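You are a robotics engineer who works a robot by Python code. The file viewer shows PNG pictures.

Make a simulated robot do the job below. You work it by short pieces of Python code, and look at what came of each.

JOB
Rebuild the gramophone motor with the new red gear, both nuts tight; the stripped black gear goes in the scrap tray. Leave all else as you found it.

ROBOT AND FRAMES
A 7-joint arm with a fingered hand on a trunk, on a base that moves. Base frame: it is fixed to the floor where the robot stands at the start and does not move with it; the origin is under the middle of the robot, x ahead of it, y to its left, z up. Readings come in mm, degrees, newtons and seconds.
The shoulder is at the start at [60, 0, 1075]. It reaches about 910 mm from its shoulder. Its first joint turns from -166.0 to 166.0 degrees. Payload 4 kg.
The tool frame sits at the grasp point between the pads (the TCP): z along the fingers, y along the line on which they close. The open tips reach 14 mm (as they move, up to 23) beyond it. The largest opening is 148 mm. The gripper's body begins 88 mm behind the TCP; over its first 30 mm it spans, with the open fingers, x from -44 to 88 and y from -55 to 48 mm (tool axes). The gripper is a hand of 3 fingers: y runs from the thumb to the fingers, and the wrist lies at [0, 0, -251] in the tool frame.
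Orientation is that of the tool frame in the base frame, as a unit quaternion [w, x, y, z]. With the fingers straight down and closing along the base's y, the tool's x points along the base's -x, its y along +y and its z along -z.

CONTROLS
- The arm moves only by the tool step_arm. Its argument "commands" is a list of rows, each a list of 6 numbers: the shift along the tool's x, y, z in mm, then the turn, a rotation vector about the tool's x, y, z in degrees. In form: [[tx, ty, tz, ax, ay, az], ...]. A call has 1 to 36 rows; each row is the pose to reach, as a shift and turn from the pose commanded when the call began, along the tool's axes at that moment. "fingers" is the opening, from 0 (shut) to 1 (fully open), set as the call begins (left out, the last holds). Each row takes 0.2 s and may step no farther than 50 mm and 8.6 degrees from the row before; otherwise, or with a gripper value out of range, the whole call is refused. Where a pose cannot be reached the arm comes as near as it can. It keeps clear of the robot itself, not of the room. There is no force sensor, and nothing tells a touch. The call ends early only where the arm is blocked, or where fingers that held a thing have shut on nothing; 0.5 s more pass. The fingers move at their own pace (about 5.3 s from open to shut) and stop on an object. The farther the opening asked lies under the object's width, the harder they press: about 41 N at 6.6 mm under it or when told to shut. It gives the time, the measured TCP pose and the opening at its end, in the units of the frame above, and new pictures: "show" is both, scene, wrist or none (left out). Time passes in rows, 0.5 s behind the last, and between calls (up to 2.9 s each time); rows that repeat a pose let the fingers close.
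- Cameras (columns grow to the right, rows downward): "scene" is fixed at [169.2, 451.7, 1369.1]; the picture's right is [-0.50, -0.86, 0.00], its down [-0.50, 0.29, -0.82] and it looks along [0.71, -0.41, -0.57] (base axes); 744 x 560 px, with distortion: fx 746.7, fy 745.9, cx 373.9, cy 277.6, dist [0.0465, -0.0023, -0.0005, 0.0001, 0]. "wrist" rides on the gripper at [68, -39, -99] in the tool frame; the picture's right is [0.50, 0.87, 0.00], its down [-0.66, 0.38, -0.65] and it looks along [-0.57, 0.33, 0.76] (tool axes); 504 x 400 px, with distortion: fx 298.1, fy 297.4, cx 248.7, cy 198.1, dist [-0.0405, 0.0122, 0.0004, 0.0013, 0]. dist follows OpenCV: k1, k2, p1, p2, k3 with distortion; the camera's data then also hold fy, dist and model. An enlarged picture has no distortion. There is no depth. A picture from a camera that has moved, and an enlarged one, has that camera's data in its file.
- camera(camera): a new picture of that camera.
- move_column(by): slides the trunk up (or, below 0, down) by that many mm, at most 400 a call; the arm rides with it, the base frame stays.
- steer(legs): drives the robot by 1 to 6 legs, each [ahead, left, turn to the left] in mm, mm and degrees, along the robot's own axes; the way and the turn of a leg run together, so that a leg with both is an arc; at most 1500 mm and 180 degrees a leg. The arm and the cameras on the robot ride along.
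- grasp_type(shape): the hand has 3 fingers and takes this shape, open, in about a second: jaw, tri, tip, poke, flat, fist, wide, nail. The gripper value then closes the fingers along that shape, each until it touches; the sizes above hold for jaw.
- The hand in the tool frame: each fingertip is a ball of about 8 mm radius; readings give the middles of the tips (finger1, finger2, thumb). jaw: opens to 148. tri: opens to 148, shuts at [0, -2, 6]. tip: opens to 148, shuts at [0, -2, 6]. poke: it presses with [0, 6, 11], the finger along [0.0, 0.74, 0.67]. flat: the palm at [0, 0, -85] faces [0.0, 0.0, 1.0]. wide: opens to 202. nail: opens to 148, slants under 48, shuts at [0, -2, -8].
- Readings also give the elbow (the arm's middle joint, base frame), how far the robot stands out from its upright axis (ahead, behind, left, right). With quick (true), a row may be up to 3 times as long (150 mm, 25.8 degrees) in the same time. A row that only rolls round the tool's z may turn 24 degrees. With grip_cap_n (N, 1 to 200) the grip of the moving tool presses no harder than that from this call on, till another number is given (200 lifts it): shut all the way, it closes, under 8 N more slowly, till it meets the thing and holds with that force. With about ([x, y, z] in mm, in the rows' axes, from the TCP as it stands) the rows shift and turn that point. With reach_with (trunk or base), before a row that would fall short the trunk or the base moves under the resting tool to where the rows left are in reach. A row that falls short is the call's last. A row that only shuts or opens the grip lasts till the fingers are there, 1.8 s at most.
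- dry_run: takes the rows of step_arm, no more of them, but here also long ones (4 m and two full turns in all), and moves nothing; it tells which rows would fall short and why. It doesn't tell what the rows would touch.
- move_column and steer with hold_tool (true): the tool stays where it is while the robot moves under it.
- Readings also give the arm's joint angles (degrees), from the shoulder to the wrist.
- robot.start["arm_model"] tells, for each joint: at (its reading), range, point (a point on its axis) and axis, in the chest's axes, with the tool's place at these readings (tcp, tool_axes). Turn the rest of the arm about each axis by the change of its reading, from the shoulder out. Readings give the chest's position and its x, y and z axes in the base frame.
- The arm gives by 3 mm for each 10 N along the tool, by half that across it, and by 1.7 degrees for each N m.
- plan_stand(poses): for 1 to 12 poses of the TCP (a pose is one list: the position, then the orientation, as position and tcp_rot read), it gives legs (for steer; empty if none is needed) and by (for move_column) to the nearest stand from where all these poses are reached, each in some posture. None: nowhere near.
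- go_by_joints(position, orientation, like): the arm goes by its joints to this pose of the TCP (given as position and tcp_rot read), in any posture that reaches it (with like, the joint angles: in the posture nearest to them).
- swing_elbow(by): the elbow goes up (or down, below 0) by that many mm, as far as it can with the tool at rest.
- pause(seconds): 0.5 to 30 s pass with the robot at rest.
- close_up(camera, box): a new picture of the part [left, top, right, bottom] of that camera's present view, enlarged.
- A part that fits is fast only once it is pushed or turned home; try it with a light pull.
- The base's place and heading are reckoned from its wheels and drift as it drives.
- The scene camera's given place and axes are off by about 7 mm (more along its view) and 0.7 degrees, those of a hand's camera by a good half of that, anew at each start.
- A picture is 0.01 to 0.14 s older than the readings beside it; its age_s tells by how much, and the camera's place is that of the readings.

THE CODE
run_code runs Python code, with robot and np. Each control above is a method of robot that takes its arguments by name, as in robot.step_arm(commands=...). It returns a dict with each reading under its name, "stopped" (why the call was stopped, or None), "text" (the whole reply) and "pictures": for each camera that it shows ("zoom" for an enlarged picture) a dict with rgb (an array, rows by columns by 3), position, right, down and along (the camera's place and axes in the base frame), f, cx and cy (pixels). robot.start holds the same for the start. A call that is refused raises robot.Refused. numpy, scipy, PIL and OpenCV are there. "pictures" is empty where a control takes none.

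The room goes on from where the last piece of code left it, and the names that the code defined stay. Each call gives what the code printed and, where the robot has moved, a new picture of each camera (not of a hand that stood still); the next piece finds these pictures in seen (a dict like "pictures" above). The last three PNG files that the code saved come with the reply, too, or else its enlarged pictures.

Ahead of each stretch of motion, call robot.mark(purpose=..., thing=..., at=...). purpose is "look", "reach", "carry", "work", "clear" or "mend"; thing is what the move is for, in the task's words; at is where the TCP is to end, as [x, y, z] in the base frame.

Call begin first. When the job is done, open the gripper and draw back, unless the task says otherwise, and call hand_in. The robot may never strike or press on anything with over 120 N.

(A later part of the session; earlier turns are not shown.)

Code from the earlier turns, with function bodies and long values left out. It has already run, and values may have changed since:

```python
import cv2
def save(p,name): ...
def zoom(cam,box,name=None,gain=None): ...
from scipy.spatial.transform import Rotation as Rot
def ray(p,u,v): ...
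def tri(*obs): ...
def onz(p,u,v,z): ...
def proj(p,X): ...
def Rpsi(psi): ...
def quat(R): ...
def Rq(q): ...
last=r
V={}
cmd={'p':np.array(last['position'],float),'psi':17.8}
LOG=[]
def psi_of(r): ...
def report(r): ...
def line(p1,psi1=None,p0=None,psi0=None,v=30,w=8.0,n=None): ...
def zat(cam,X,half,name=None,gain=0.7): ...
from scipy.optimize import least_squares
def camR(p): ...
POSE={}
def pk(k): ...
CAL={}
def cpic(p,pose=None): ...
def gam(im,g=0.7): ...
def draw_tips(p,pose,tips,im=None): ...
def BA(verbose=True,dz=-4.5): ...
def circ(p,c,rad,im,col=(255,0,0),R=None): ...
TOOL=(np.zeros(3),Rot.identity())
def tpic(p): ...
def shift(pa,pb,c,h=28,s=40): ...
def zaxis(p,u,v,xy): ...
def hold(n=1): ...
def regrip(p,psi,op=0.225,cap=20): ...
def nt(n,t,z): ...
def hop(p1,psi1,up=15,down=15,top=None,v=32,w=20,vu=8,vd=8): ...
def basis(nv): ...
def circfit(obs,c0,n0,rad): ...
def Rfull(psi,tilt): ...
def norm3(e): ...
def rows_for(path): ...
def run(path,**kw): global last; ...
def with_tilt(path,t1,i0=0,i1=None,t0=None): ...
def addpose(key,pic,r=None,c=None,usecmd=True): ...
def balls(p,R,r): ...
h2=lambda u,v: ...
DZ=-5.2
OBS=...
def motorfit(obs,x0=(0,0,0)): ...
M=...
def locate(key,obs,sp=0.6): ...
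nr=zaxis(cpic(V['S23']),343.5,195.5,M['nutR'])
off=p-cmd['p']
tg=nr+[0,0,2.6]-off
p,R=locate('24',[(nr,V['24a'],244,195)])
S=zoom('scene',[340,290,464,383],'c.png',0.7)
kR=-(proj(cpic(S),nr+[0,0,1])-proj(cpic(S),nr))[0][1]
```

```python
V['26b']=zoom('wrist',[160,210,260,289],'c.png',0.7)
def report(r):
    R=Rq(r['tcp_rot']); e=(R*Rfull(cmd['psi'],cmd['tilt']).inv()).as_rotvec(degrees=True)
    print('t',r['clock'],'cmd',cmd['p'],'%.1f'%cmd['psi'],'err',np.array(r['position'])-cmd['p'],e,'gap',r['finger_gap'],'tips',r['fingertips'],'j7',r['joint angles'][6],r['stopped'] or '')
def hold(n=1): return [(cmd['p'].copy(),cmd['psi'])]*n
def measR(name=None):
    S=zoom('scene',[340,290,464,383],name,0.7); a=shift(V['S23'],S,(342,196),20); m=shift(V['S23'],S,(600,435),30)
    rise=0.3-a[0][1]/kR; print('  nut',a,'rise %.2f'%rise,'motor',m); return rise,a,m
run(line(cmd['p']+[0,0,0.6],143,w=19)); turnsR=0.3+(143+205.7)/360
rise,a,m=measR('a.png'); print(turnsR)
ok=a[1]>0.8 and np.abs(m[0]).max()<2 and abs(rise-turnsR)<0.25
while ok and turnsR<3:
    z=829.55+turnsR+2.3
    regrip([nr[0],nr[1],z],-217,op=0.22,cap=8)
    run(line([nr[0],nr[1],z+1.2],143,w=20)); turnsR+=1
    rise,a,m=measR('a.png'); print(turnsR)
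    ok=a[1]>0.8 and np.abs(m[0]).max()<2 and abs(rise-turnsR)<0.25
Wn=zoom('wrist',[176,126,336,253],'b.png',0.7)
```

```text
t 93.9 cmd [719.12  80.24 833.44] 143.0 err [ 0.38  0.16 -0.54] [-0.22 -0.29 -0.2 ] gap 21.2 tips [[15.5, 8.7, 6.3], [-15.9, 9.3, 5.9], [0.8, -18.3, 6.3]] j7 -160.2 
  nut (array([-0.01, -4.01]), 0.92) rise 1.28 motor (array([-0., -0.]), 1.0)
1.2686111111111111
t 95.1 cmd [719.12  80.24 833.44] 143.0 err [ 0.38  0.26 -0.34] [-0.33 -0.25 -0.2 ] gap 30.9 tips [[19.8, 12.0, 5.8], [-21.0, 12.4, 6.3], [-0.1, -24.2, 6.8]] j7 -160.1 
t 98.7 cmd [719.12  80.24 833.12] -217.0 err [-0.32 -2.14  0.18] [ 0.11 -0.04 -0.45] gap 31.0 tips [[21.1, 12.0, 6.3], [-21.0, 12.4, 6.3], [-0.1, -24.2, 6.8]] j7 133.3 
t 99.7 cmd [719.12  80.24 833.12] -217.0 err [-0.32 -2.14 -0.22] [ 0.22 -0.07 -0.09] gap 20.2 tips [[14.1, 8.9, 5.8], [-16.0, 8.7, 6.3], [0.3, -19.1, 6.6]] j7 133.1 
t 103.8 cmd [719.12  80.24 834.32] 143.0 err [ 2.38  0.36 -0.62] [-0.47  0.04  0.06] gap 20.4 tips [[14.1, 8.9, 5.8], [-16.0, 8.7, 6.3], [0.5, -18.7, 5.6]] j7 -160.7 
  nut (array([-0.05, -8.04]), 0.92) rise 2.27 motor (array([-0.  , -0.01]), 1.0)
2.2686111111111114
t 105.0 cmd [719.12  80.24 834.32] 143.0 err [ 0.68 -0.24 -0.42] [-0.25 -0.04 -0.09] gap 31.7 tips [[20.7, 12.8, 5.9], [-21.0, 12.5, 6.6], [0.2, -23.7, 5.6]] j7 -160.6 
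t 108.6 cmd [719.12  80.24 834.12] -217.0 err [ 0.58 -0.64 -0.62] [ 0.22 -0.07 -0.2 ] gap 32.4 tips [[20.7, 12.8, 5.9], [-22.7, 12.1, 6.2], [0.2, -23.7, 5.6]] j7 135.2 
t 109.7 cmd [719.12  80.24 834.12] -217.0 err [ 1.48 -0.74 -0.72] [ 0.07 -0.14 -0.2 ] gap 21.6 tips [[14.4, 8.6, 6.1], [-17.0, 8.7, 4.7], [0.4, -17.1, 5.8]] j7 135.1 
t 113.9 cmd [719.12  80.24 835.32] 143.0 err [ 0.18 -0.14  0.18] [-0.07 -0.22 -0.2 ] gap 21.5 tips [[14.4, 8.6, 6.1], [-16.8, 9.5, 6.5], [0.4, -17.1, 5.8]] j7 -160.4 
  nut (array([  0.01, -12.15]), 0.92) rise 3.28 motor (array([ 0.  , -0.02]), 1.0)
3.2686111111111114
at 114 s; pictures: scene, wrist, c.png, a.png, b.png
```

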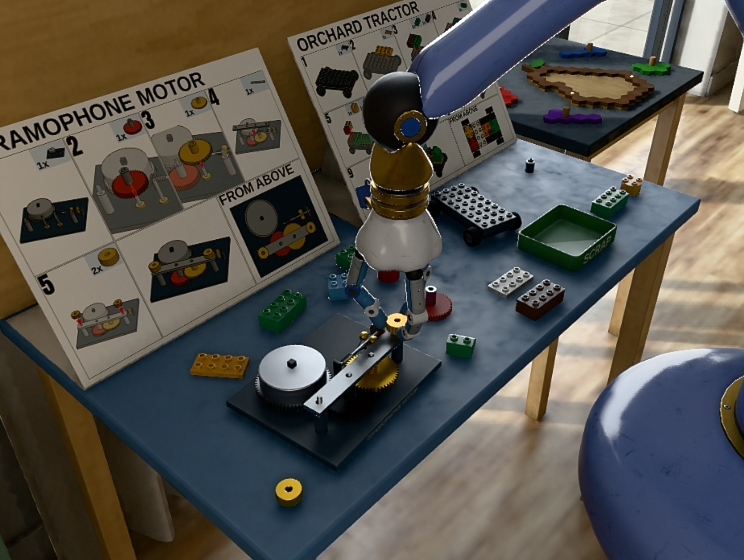

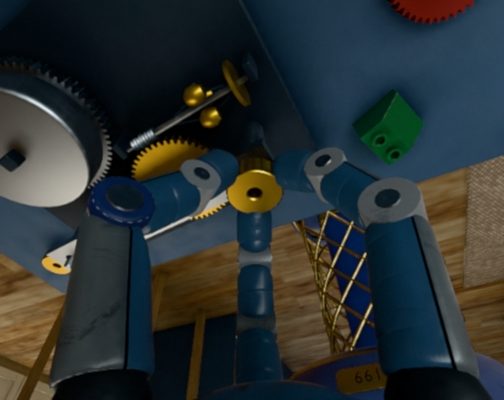

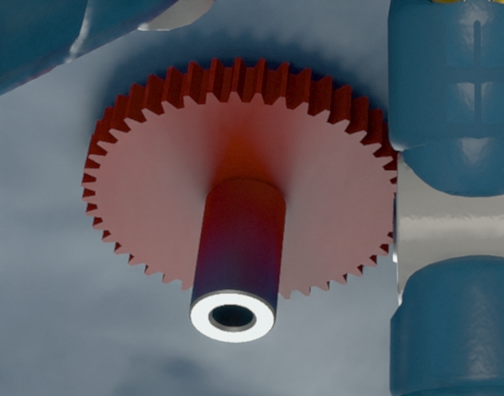

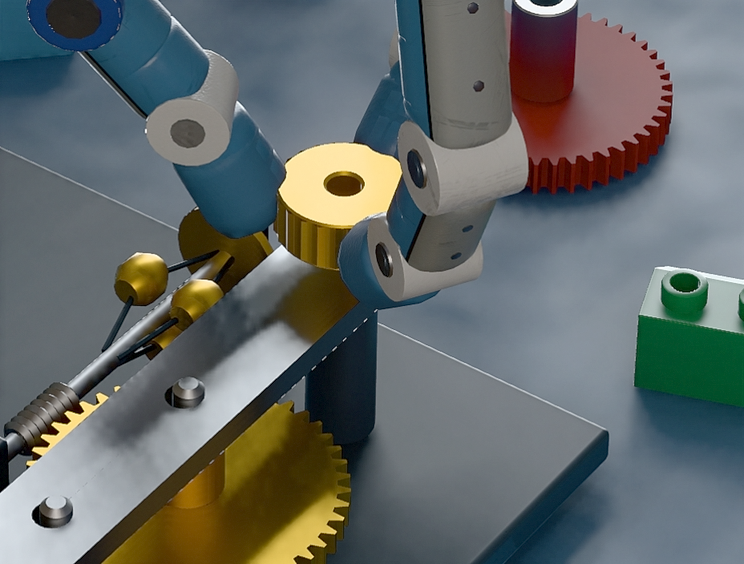

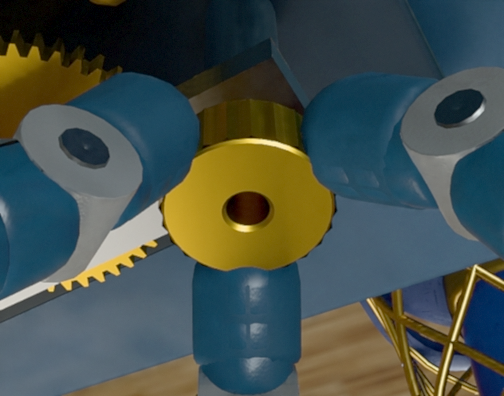

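```python
while ok and turnsR<5:
    z=829.55+turnsR+2.0
    regrip([nr[0],nr[1],z],-227,op=0.22,cap=6)
    run(line([nr[0],nr[1],z+2.0],143,w=20)); turnsR+=370/360
    rise,a,m=measR('a.png'); print(turnsR)
    ok=a[1]>0.8 and np.abs(m[0]).max()<2 and abs(rise-turnsR)<0.2 and abs(a[0][0])<1
Wn=zoom('wrist',[176,126,336,253],'b.png',0.7)
```

```text
t 115.0 cmd [719.12  80.24 835.32] 143.0 err [ 1.78 -0.34 -0.02] [-0.11 -0.33 -0.2 ] gap 32.0 tips [[21.2, 11.7, 5.8], [-21.4, 11.2, 5.9], [-0.6, -23.6, 6.3]] j7 -160.5 
t 118.7 cmd [719.12  80.24 834.82] -227.0 err [ 0.18 -0.84 -0.02] [ 0.05  0.11 -0.54] gap 32.0 tips [[21.2, 11.7, 5.8], [-20.9, 11.1, 5.6], [-0.6, -23.6, 6.3]] j7 143.6 
t 119.8 cmd [719.12  80.24 834.82] -227.0 err [ 0.08 -0.74 -0.42] [-0.11  0.05 -0.03] gap 23.1 tips [[15.5, 9.3, 5.7], [-15.6, 10.1, 6.2], [-0.4, -18.6, 4.4]] j7 143.5 
t 124.1 cmd [719.12  80.24 836.82] 143.0 err [ 0.28 -0.24 -2.02] [-0.07 -0.22 -0.2 ] gap 23.1 tips [[15.5, 9.3, 5.7], [-15.7, 9.0, 6.1], [0.1, -17.5, 4.7]] j7 -160.0 
  nut (array([  1.67, -20.18]), 0.92) rise 5.24 motor (array([ 0.01, -0.02]), 1.0)
4.296388888888889
at 124 s; pictures: scene, wrist, a.png, b.png
```

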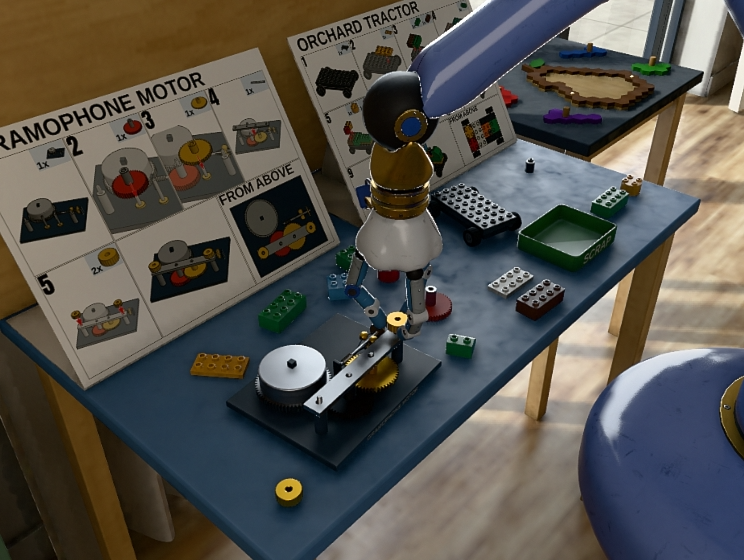

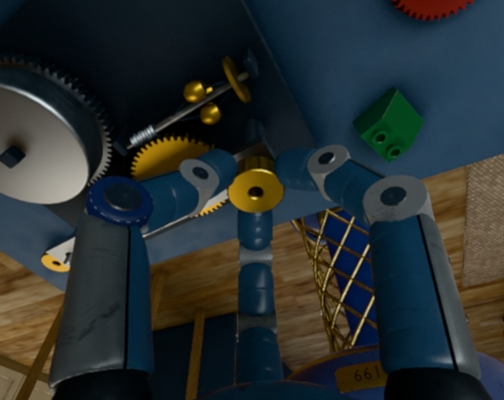

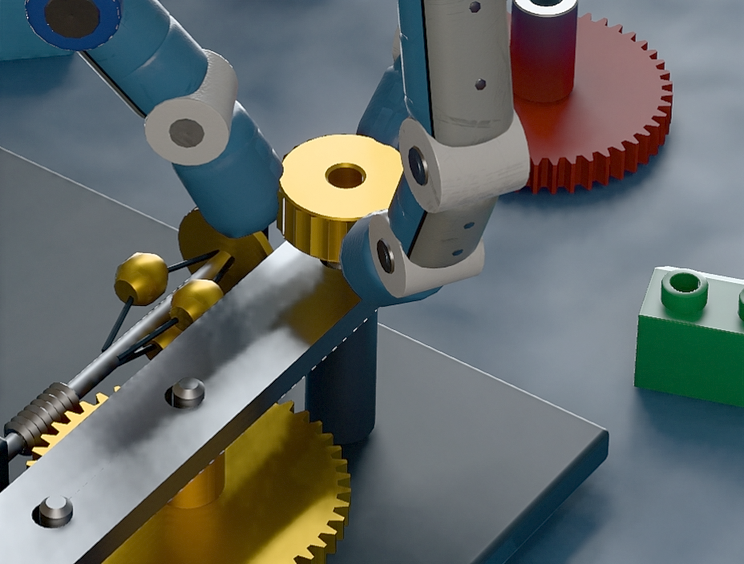

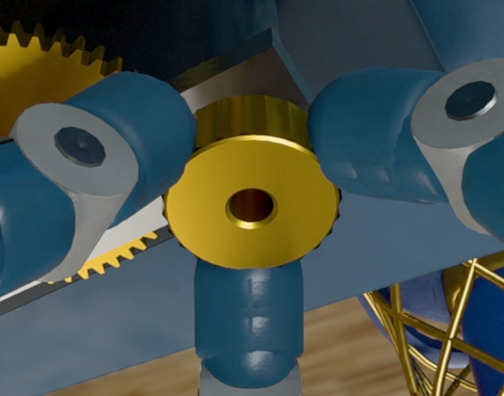

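```python
tgt=nt(783,-87,776.2)
robot.mark(purpose='carry',thing='right nut',at=list(tgt))
run(line(cmd['p']+[0,0,9],n=3))
Wn2=zoom('wrist',[176,126,336,253]); sh=shift(Wn,Wn2,(252,208),30); print(sh)
assert np.abs(sh[0]).max()<8
cmd['tilt']=np.array([-0.08,-0.1,0])
run(with_tilt(hop(tgt,113,up=0,down=32,top=885,w=8,vd=8),np.zeros(3),0,5))
V['27a']=zoom('wrist',[176,126,336,253],'a.png',0.6); V['S27']=zat('scene',tgt,62,'b.png',0.6); addpose('27',V['27a']); print(shift(Wn2,V['27a'],(252,208),30))
```

```text
t 125.0 cmd [719.12  80.24 845.82] 143.0 err [ 0.28  0.36 -1.32] [-0.18 -0.18 -0.34] gap 23.1 tips [[16.4, 8.7, 5.7], [-15.7, 9.0, 6.1], [-0.3, -18.1, 4.6]] j7 -160.4 
(array([ 1.08, -0.85]), 0.98)
t 128.5 cmd [721.93 315.64 776.2 ] 113.0 err [ 1.77  0.16 -0.9 ] [ 0.03 -0.16  0.  ] gap 22.7 tips [[16.4, 8.7, 5.7], [-15.7, 9.0, 6.1], [-0.3, -18.1, 4.6]] j7 -124.4 
27 [[723.6, 316.5, 775.3], [723.7, 315.8, 775.3], [721.9, 315.6, 776.2]]
(array([-1.89,  0.13]), 0.76)
at 128 s; pictures: scene, wrist, a.png, b.png
```

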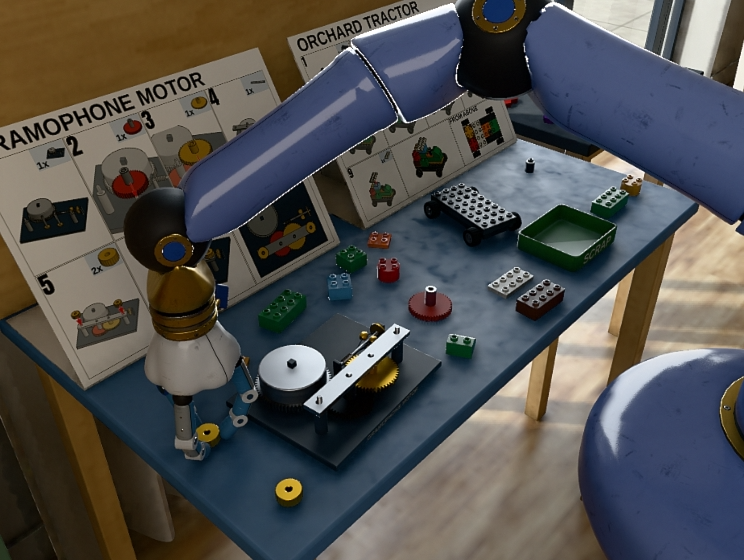

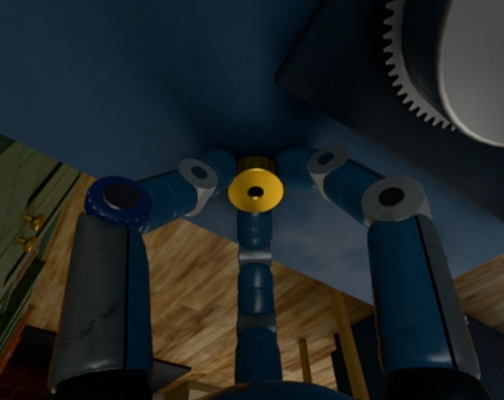

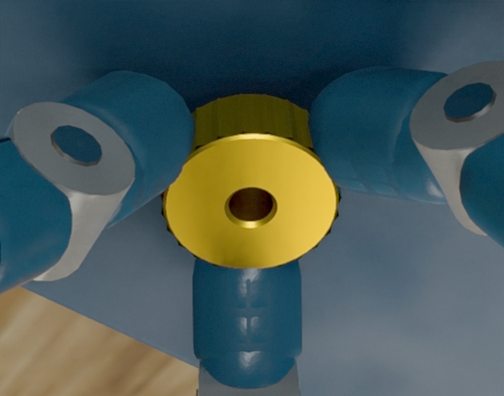

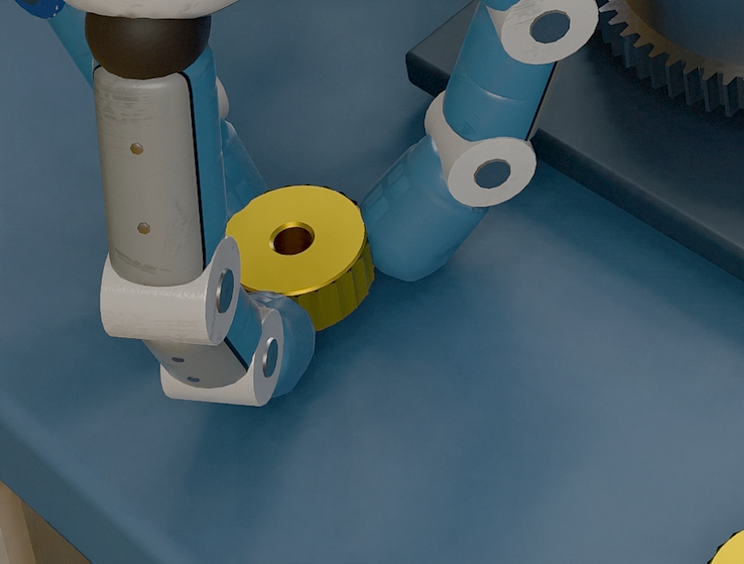

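```python
V['S28']=zoom('scene',[295,318,419,422],'c.png',0.7)
robot.mark(purpose='clear',thing='right nut',at=list(tgt+[0,0,40]))
run(hold(1),fingers=0.24)
V['28a']=zoom('wrist',[176,126,336,253]); addpose('28',V['28a'],usecmd=False); print(shift(V['27a'],V['28a'],(252,208),30))
cmd['p']=cmd['p']+[0.8,0,-0.7]
bc=(M['nutL']+M['nutR'])/2; bd=M['nutR']-M['nutL']; psiB=np.degrees(np.arctan2(bd[1],bd[0]))+180; print(bc,psiB)
gB=np.array([bc[0],bc[1],817.6])+Rpsi(psiB).apply([0,5.3,0])
robot.mark(purpose='reach',thing='bridge',at=list(gB))
run(hop(gB+[0,0,20],psiB,up=45,down=10,top=880,w=8,vu=15,vd=10),fingers=0.335)
V['29a']=zoom('wrist',[126,0,386,230]); addpose('29',V['29a'],usecmd=False); V['29b']=zoom('wrist',[100,170,300,329])
def big(p,name,g=0.7,f=2): save(cv2.resize(gam(p['rgb'] if isinstance(p,dict) else p,g),None,fx=f,fy=f,interpolation=cv2.INTER_CUBIC),name)
big(V['29a'],'a.png'); V['S29']=zoom('scene',[180,410,320,516],'b.png',0.7)
```

```text
t 129.6 cmd [721.93 315.64 776.2 ] 113.0 err [ 1.87  0.36 -1.4 ] [ 0.03 -0.16  0.  ] gap 34.9 tips [[22.4, 12.8, 5.9], [-22.0, 12.5, 7.1], [0.0, -26.1, 6.6]] j7 -124.4 
28 [[723.7, 316.6, 774.7], [723.8, 316.0, 774.8]]
(array([0.08, 1.97]), 1.0)
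[691.92 144.84 829.55] 112.8616137405437
t 132.7 cmd [687.04 142.78 837.6 ] 112.9 err [-0.84 -1.88 -0.8 ] [0.16 0.03 0.14] gap 49.0 tips [[28.5, 16.9, 6.2], [-28.1, 15.4, 6.0], [-0.7, -31.2, 5.5]] j7 -124.5 
29 [[686.0, 139.6, 836.9], [686.2, 140.9, 836.8]]
at 133 s; pictures: scene, wrist, c.png, a.png, b.png
```

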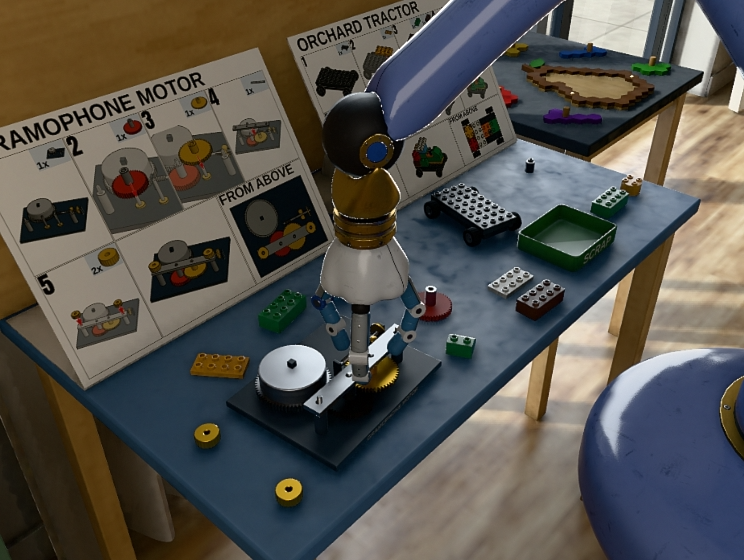

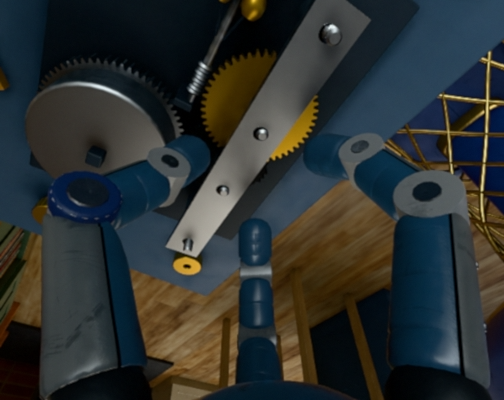

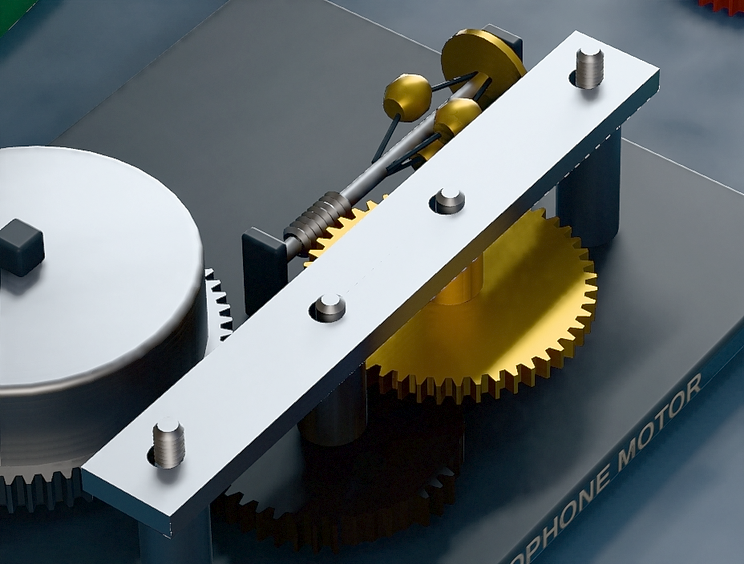

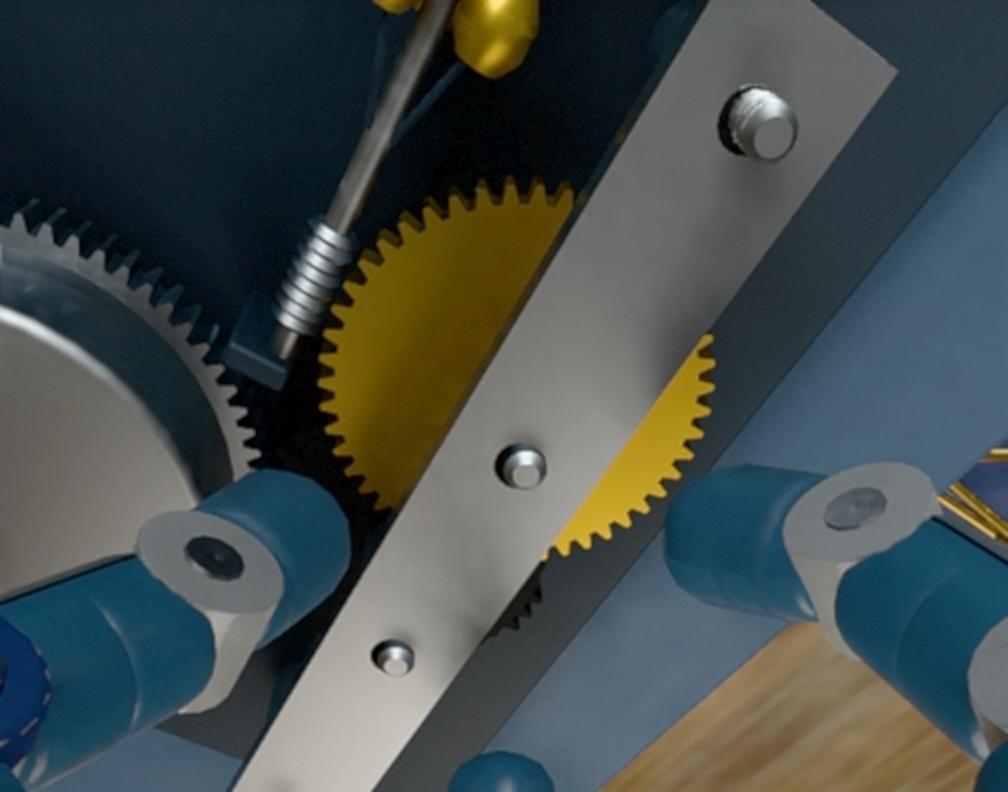

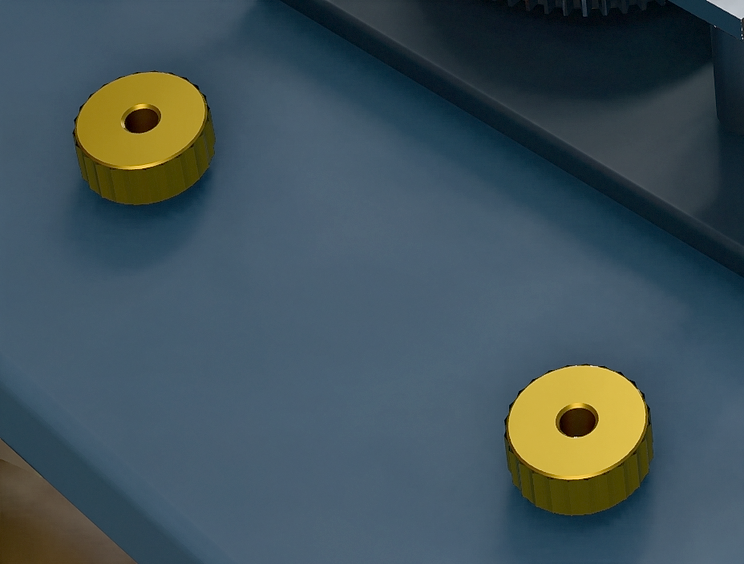

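```python
V['29c']=zoom('wrist',[140,205,240,284]); big(V['29c'],'a.png')
OBS+=[('stL','S28',168,424),('stR','S28',590,50),('s1','S28',330,300),('s2','S28',450,192),('stR','29a',*h2(773,138)),('s2','29a',*h2(526,474)),('s1','29a',*h2(394.5,665.5)),
('cNR','S28',660,69),('cNR','29a',*h2(897,70)),('parkB','S29',141,118.5),('parkB','28a',250.5,209.5),('parkA','S29',577.5,420),('red','26b',233,318),('nR2','S23',343.5,195.5),('nR2','23a',235,211.5),('nR2','24a',244,195)]
LEVEL=[['pNL','pNR','pFL','pFR'],['nutL','nutR'],['sh1','sh2','s1','s2'],['bNL','bFL','bNR','cNR'],['studL','stR','stL'],['parkA','parkB']]
BA(True,DZ); print(proj(cpic(V['29c'],'29'),M['studL'])*2+.5)
```

```text
big sh1 1b [0.22 2.9 ]
  big bNL 1b [ 0.84 -3.76]
  big pNL S0 [-2.06  0.38]
cost 30.244137679093555 mount [ 6.05 -8.3  -5.2  -0.41  0.19  0.01] [0.4  0.42 0.1  0.1  0.11 0.14] scene [-16.84  -9.34  -0.76   0.45  -0.05  -0.38]
 pose 1 [0.08 0.52 0.34 0.03 0.02 0.04] [607.52 124.51 976.93]
 pose 2 [-0.32 -0.25 -0.07 -0.01  0.01  0.02] [654.65 169.59 925.04]
 pose 3 [-0.3   0.24  0.16  0.04  0.01 -0.06] [659.64 196.62 879.28]
 pose 4 [ 0.17  0.1   0.15 -0.02 -0.02 -0.01] [659.11 198.98 831.28]
 pose 12 [ 0.28 -0.55 -0.32 -0.    0.03  0.04] [642.82 222.06 864.48]
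 pose 13 [ 0.15  0.14 -0.   -0.   -0.01  0.03] [681.71 264.3  795.33]
 pose 18 [-0.14  0.01 -0.13 -0.    0.    0.  ] [608.55 271.91 777.  ]
 pose 19 [-0.01  0.15 -0.17 -0.02  0.   -0.02] [700.66  65.75 847.87]
 pose 23 [ 0.   -0.04  0.01 -0.   -0.    0.  ] [721.79  79.04 848.58]
 pose 24 [-0.01  0.    0.01  0.    0.    0.  ] [717.45  78.93 831.93]
 pose 26 [ 0.02  0.07 -0.05  0.01  0.    0.01] [719.19  80.64 831.75]
 pose 28 [-0.1  -0.2  -0.03 -0.    0.   -0.  ] [723.67 316.12 774.74]
 pose 29 [ 0.18 -0.2   0.09 -0.02 -0.01 -0.05] [686.3  140.04 836.93]
nutL [659.96 198.97 829.48] [0.23 0.21 0.4 ]
nutR [701.17  65.01 829.5 ] [0.36 0.32 0.4 ]
sh1 [674.63 150.96 817.06] [0.24 0.24 0.43]
sh2 [686.5  112.85 817.14] [0.28 0.26 0.42]
pNR [667.55  23.78 771.82] [0.47 0.46 0.63]
pFR [819.17  70.56 771.83] [0.95 0.74 0.65]
pFL [761.28 260.57 771.83] [0.83 0.56 0.65]
bNL [646.   207.17 814.41] [0.23 0.21 0.44]
pNL [609.07 214.02 771.81] [0.45 0.36 0.64]
bFL [667.04 213.82 814.5 ] [0.23 0.2  0.43]
bNR [694.18  50.24 814.44] [0.4  0.34 0.44]
barrel [734.1  188.16 812.39] [0.42 0.29 0.52]
red [796.32 -20.4  790.91] [1.32 1.05 1.41]
ty [795.84 246.63 760.24] [1.09 0.47 1.25]
tg [686.84  -6.75 759.04] [0.76 0.81 0.98]
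studL [659.86 199.18 822.59] [0.24 0.22 0.43]
fallen [685.01 253.78 775.44] [0.31 0.25 0.58]
parkA [611.04 273.05 774.24] [0.56 0.37 0.69]
stR [718.88  80.34 822.52] [0.41 0.35 0.45]
s1 [684.26 163.08 817.14] [0.34 0.29 0.43]
s2 [699.81 126.12 817.2 ] [0.36 0.31 0.44]
cNR [713.98  65.71 814.43] [0.43 0.37 0.45]
parkB [724.01 316.06 774.23] [0.54 0.46 0.66]
nR2 [719.09  80.23 829.78] [0.35 0.34 0.47]
[[469.69 471.4 ]]
at 133 s; pictures: a.png
```

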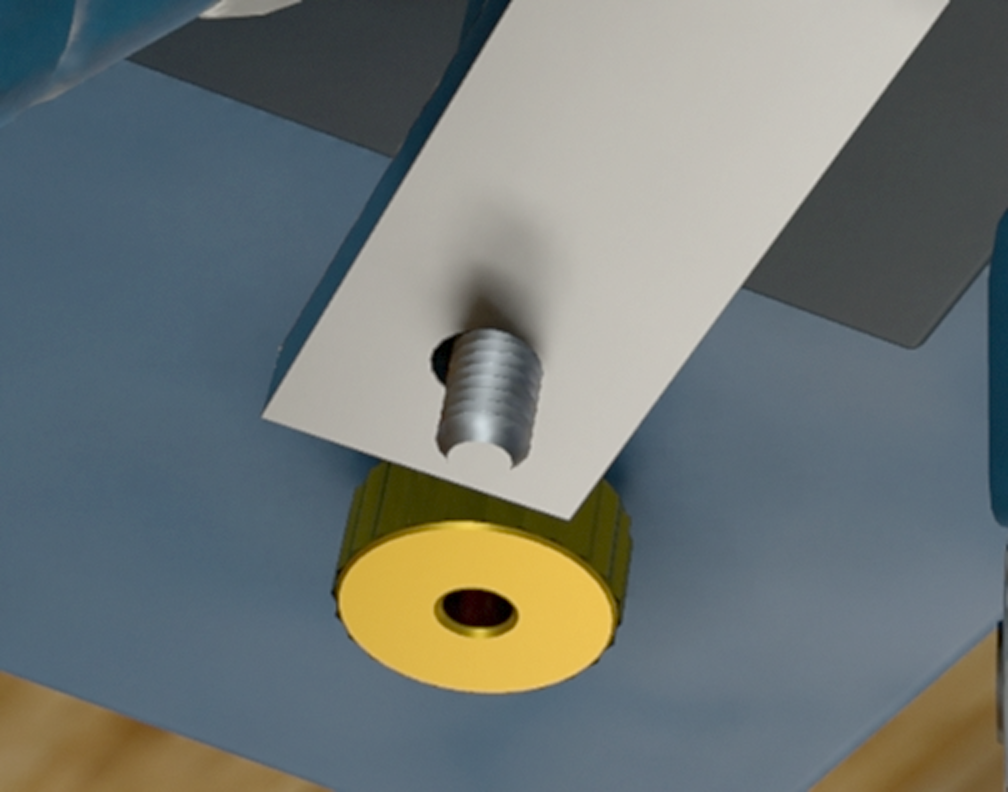

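```python
OBS+=[('stL','29c',*h2(479,461)),('cFL','29c',*h2(262,416)),('cNL','29c',*h2(569,520)),('parkA','29c',*h2(476.5,613)),('cFL','S28',81,467),('cNL','S28',170,516),('cFR','S28',575,30.5)]
LEVEL[3]+=['cFL','cNL']
BA(False,DZ); P=CAL['P']; print({k:P[k] for k in('stL','s1','s2','stR','cFL','cNL','cNR','parkA','parkB')},CAL['pose']['29'][0]-cmd['p'])
bc=(P['cFL']+P['cNR'])/2; print(bc,np.linalg.norm(P['cNL']-P['cNR']),np.linalg.norm(P['cNL']-P['cFL']),zaxis(cpic(V['S28']),170.5,536,P['cNL']))
cmd['p']=cmd['p']+[-0.6,-1.8,-0.6]
gB=np.array([bc[0],bc[1],817.4])+Rpsi(psiB).apply([0,5.5,0])
run(line(gB,n=3))
V['30a']=zoom('wrist',[126,40,386,246]); addpose('30',V['30a'],usecmd=False); big(V['30a'],'a.png')
run(hold(2),fingers=0,grip_cap_n=10)
V['31a']=zoom('wrist',[126,40,386,246]); addpose('31',V['31a'],usecmd=False); big(V['31a'],'b.png'); V['S31']=zoom('scene',[295,318,419,422],'c.png',0.7)
```

```text
{'stL': array([664.77, 209.04, 822.38]), 's1': array([684.26, 163.11, 817.07]), 's2': array([699.81, 126.13, 817.13]), 'stR': array([718.89,  80.28, 822.39]), 'cFL': array([670.5 , 225.16, 814.35]), 'cNL': array([650.17, 216.62, 814.41]), 'cNR': array([713.97,  65.65, 814.35]), 'parkA': array([610.89, 273.11, 774.35]), 'parkB': array([723.97, 316.03, 774.33])} [-0.57 -2.7  -0.5 ]
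[692.23 145.4  814.35] 163.90071690756 22.047457336546938 [650.23 216.77 809.17]
t 133.7 cmd [687.17 143.27 817.4 ] 112.9 err [-0.97  2.03  2.  ] [ 0.19 -0.13  0.14] gap 49.0 tips [[28.5, 16.9, 6.2], [-28.1, 15.4, 6.0], [-0.7, -31.2, 5.5]] j7 -122.6 
30 [[686.0, 144.5, 818.9], [686.2, 145.3, 819.4]]
t 135.6 cmd [687.17 143.27 817.4 ] 112.9 err [-0.97  0.73 -0.7 ] [0.16 0.03 0.14] gap 26.9 tips [[8.7, 10.4, 3.4], [-12.7, 10.6, 3.4], [-0.2, -23.4, 4.3]] j7 -122.5 
31 [[685.4, 144.0, 818.7], [686.2, 144.0, 816.7]]
at 136 s; pictures: scene, wrist, a.png, b.png, c.png
```

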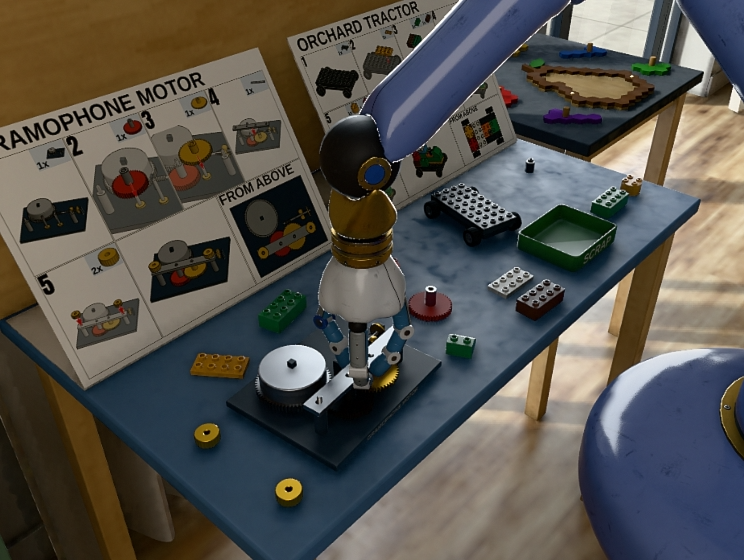

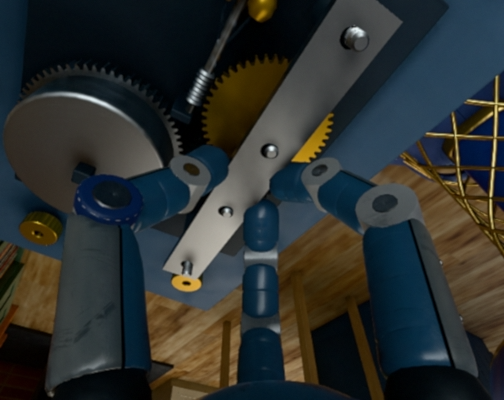

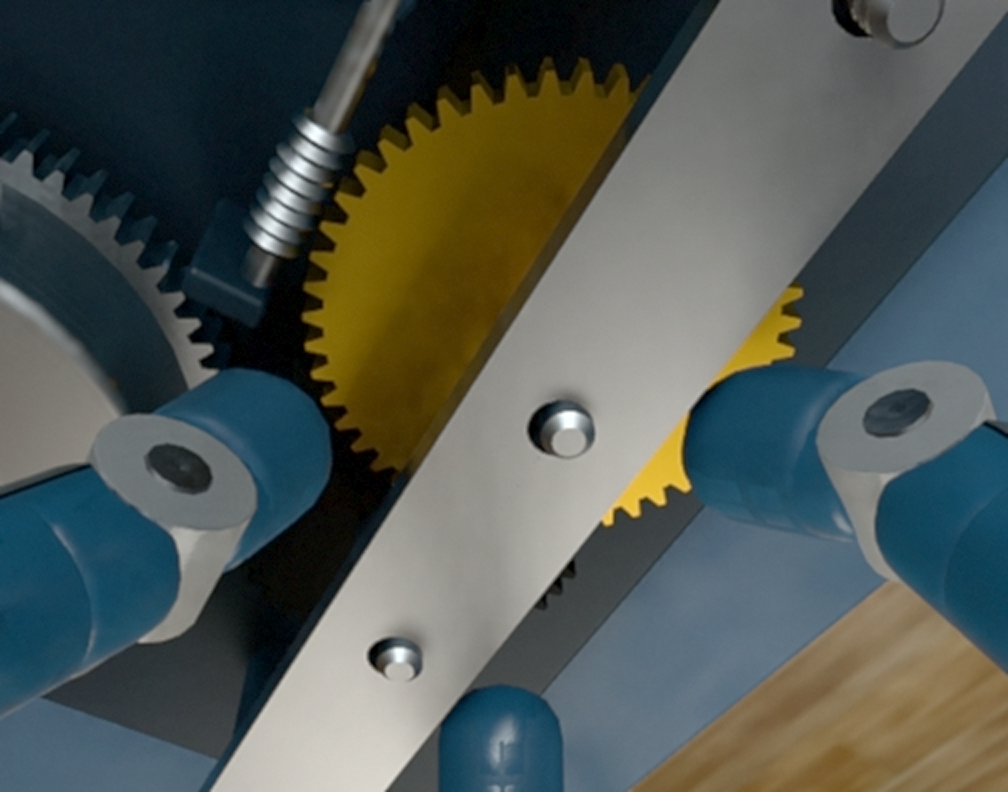

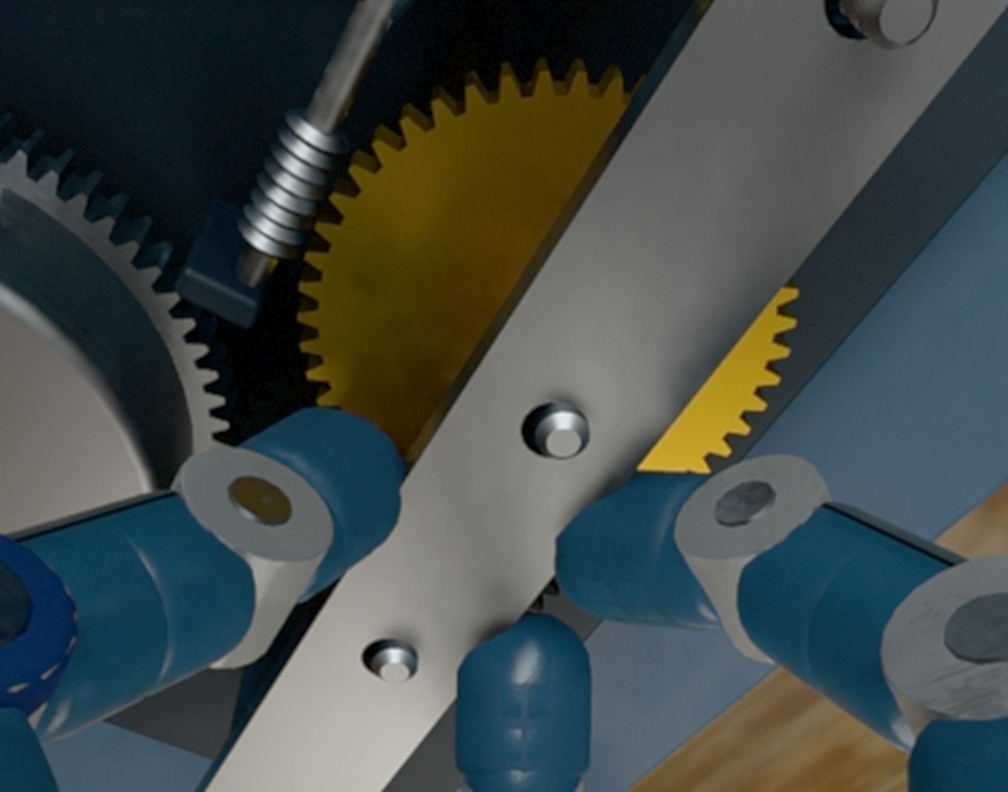

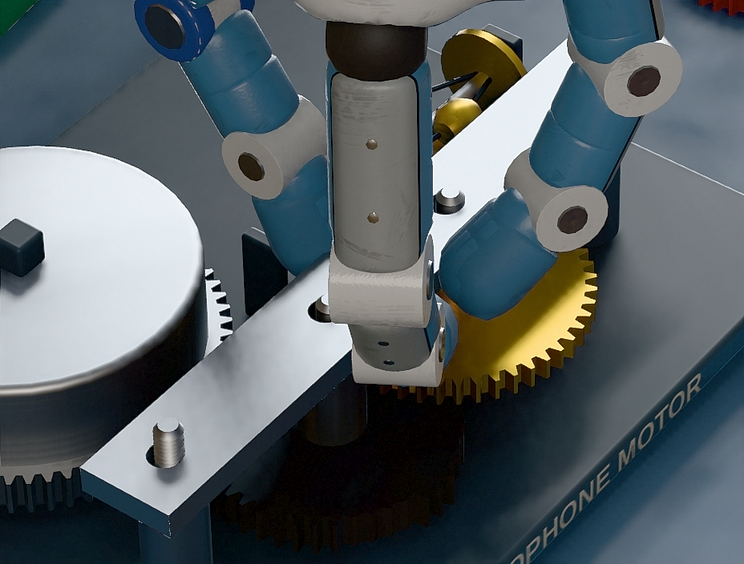

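```python
p,R=locate('30',[(P['s2'],V['30a'],*h2(568,440)),(P['s1'],V['30a'],*h2(399,671)),(P['stR'],V['30a'],*h2(912,17))])
p,R=locate('31',[(P['s2'],V['31a'],*h2(562,442)),(P['s1'],V['31a'],*h2(393.5,672)),(P['stR'],V['31a'],*h2(906,17))])
print(p+R.apply(last['fingertips']))
print([R.inv().apply(P[k]-p) for k in('cFL','cNL','cNR')])
big(draw_tips(tpic(V['31a']),TOOL,last['fingertips']),'a.png',1)
save(draw_tips(cpic(V['S31']),(p,R),last['fingertips']),'b.png')
s=cpic(V['S28']); w=cpic(V['29a'],'29'); print('bracket',tri((s,243,234),(w,*h2(222,360))),tri((s,283,247),(w,*h2(277,391))))
```

```text
locate 30 [686.4  144.58 817.73] corr [ 0.29 -0.3  -1.41 -0.02 -0.01 -0.03] res [ 0.3 -0.7 -0.1 -1.2 -0.1  0.7] off [-0.77  1.31  0.33]
locate 31 [685.81 144.11 817.05] corr [ 0.03  0.1  -0.62 -0.01 -0.01 -0.03] res [ 0.2 -0.7 -0.4 -0.4  0.   0.6] off [-1.35  0.85 -0.35]
[[679.63 132.06 813.63]
 [671.1  151.68 813.68]
 [707.28 153.43 812.76]]
[array([-80.6 , -17.48,   2.89]), array([-80.66,   4.57,   2.82]), array([83.24,  4.65,  2.52])]
bracket (array([732.65, 157.78, 795.28]), [0.08, 0.08]) (array([724.02, 153.57, 796.5 ]), [0.61, 0.61])
at 136 s; pictures: a.png, b.png
```

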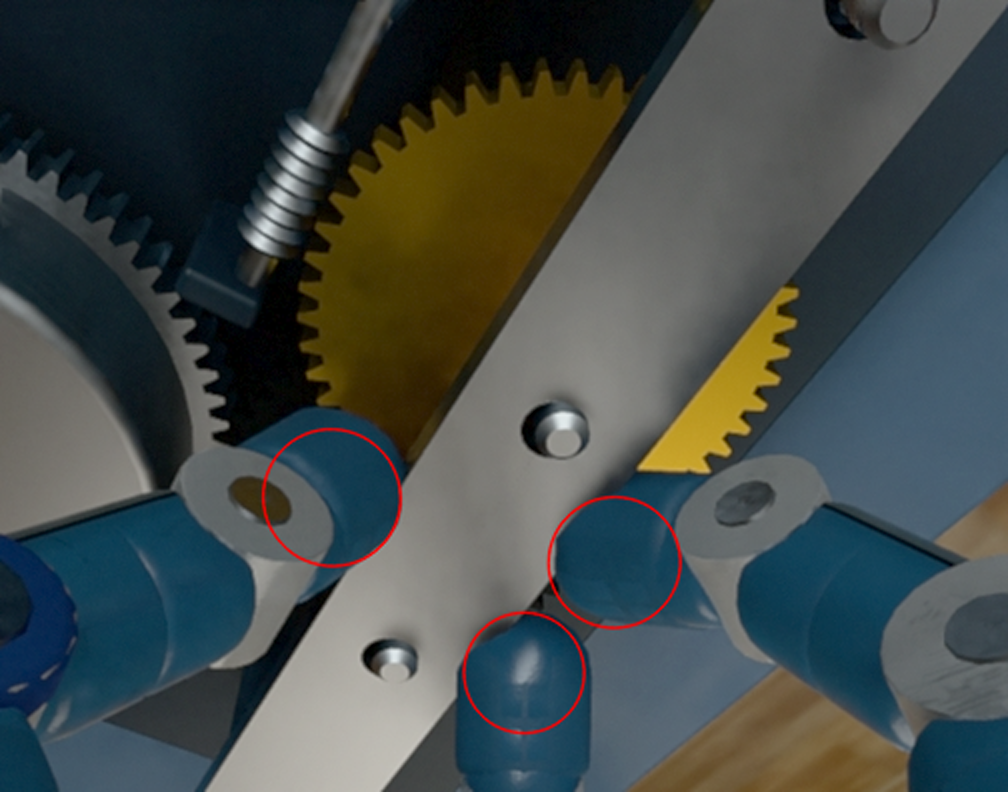

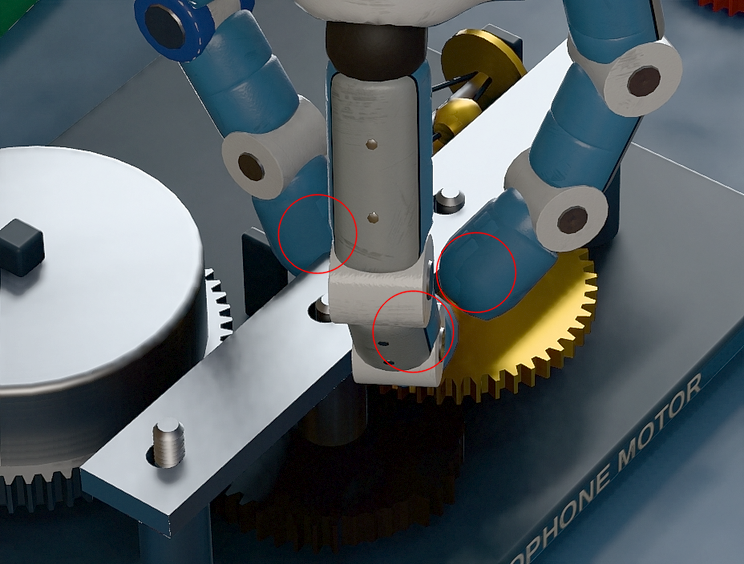

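```python
pm=(P['parkA']+P['parkB'])/2; pd=P['parkB']-P['parkA']; psiPk=np.degrees(np.arctan2(pd[1],pd[0])); print(pm,psiPk,np.linalg.norm(pd))
gPk=pm+[0,0,5+2.7]-Rpsi(psiPk).apply([1.3,-6.4,0])
robot.mark(purpose='carry',thing='bridge',at=list(gPk))
run(line(cmd['p']+[0,0,6],n=3))
V['32a']=zoom('wrist',[126,40,386,246]); addpose('32',V['32a'],usecmd=False); big(V['32a'],'b.png'); V['S32']=zoom('scene',[295,318,419,422],'c.png',0.7)
```

```text
[667.43 294.57 774.34] 20.782756441169177 120.94940902764756
t 136.6 cmd [687.17 143.27 823.4 ] 112.9 err [-1.97 -0.07 -0.3 ] [0.16 0.03 0.14] gap 26.2 tips [[10.4, 9.6, 5.0], [-12.6, 10.4, 4.8], [0.2, -22.8, 5.7]] j7 -123.1 
32 [[685.9, 143.6, 821.5], [685.2, 143.2, 823.1]]
at 137 s; pictures: scene, wrist, b.png, c.png
```

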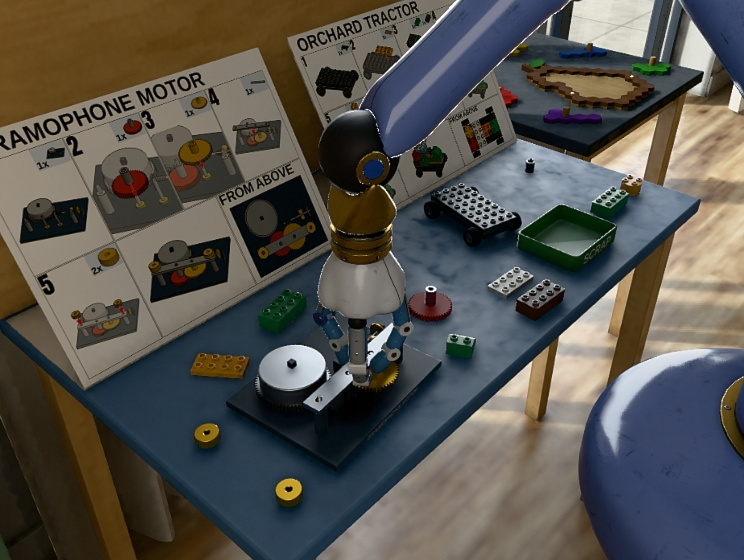

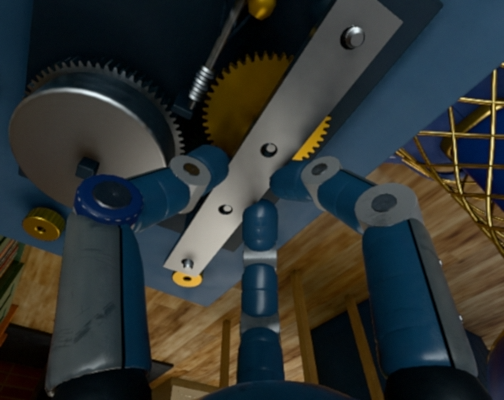

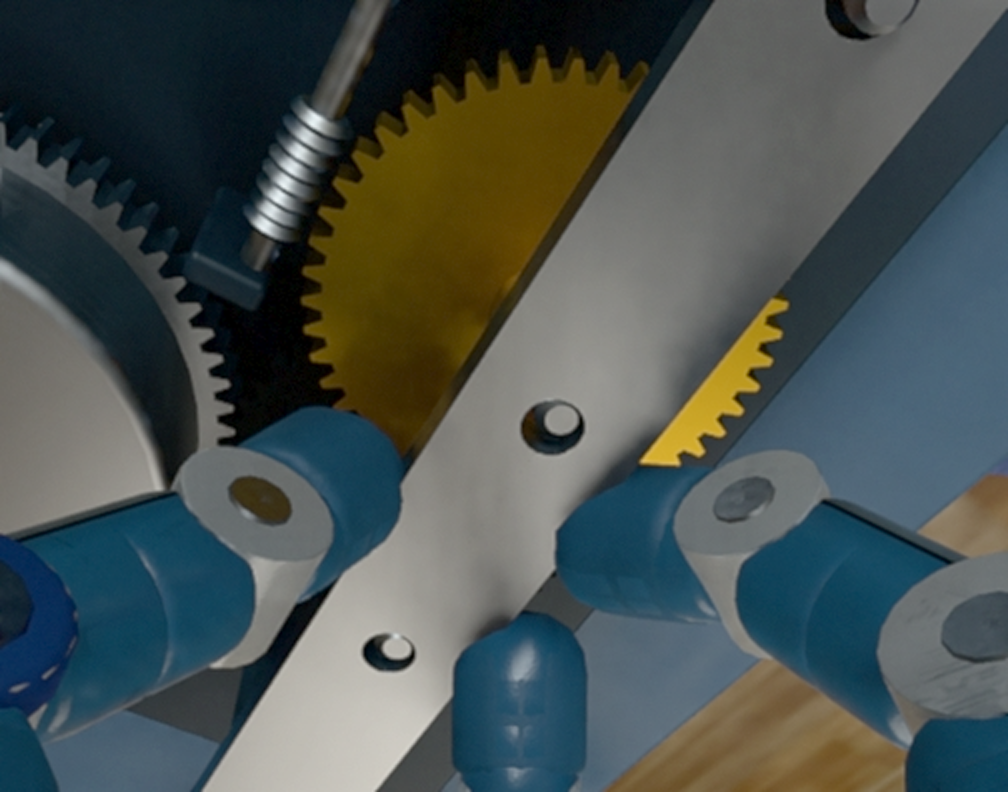

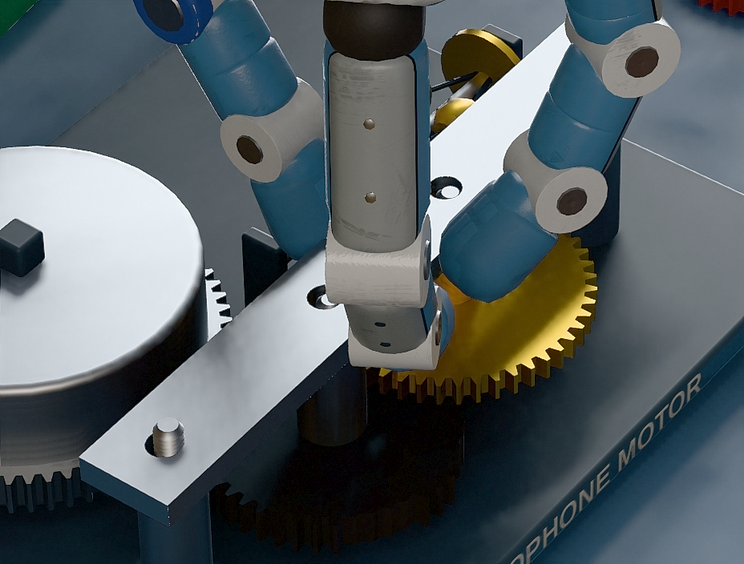

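```python
a=cmd['p']+[-0.4,-0.9,3]
run(line(a,n=1)+line(a+[0,0,14],p0=a,n=4))
V['33a']=zoom('wrist',[90,0,470,302]); addpose('33',V['33a'],usecmd=False); big(V['33a'],'b.png'); V['S33']=zoom('scene',[295,310,425,422],'c.png',0.7)
```

```text
t 138.1 cmd [686.77 142.37 840.4 ] 112.9 err [1.03 2.03 0.4 ] [ 0.1  -0.06  0.14] gap 25.7 tips [[10.9, 8.4, 3.9], [-13.0, 8.6, 4.5], [-0.9, -24.5, 6.4]] j7 -124.7 
33 [[687.5, 143.7, 840.3], [687.8, 144.4, 840.8]]
at 138 s; pictures: scene, wrist, b.png, c.png
```

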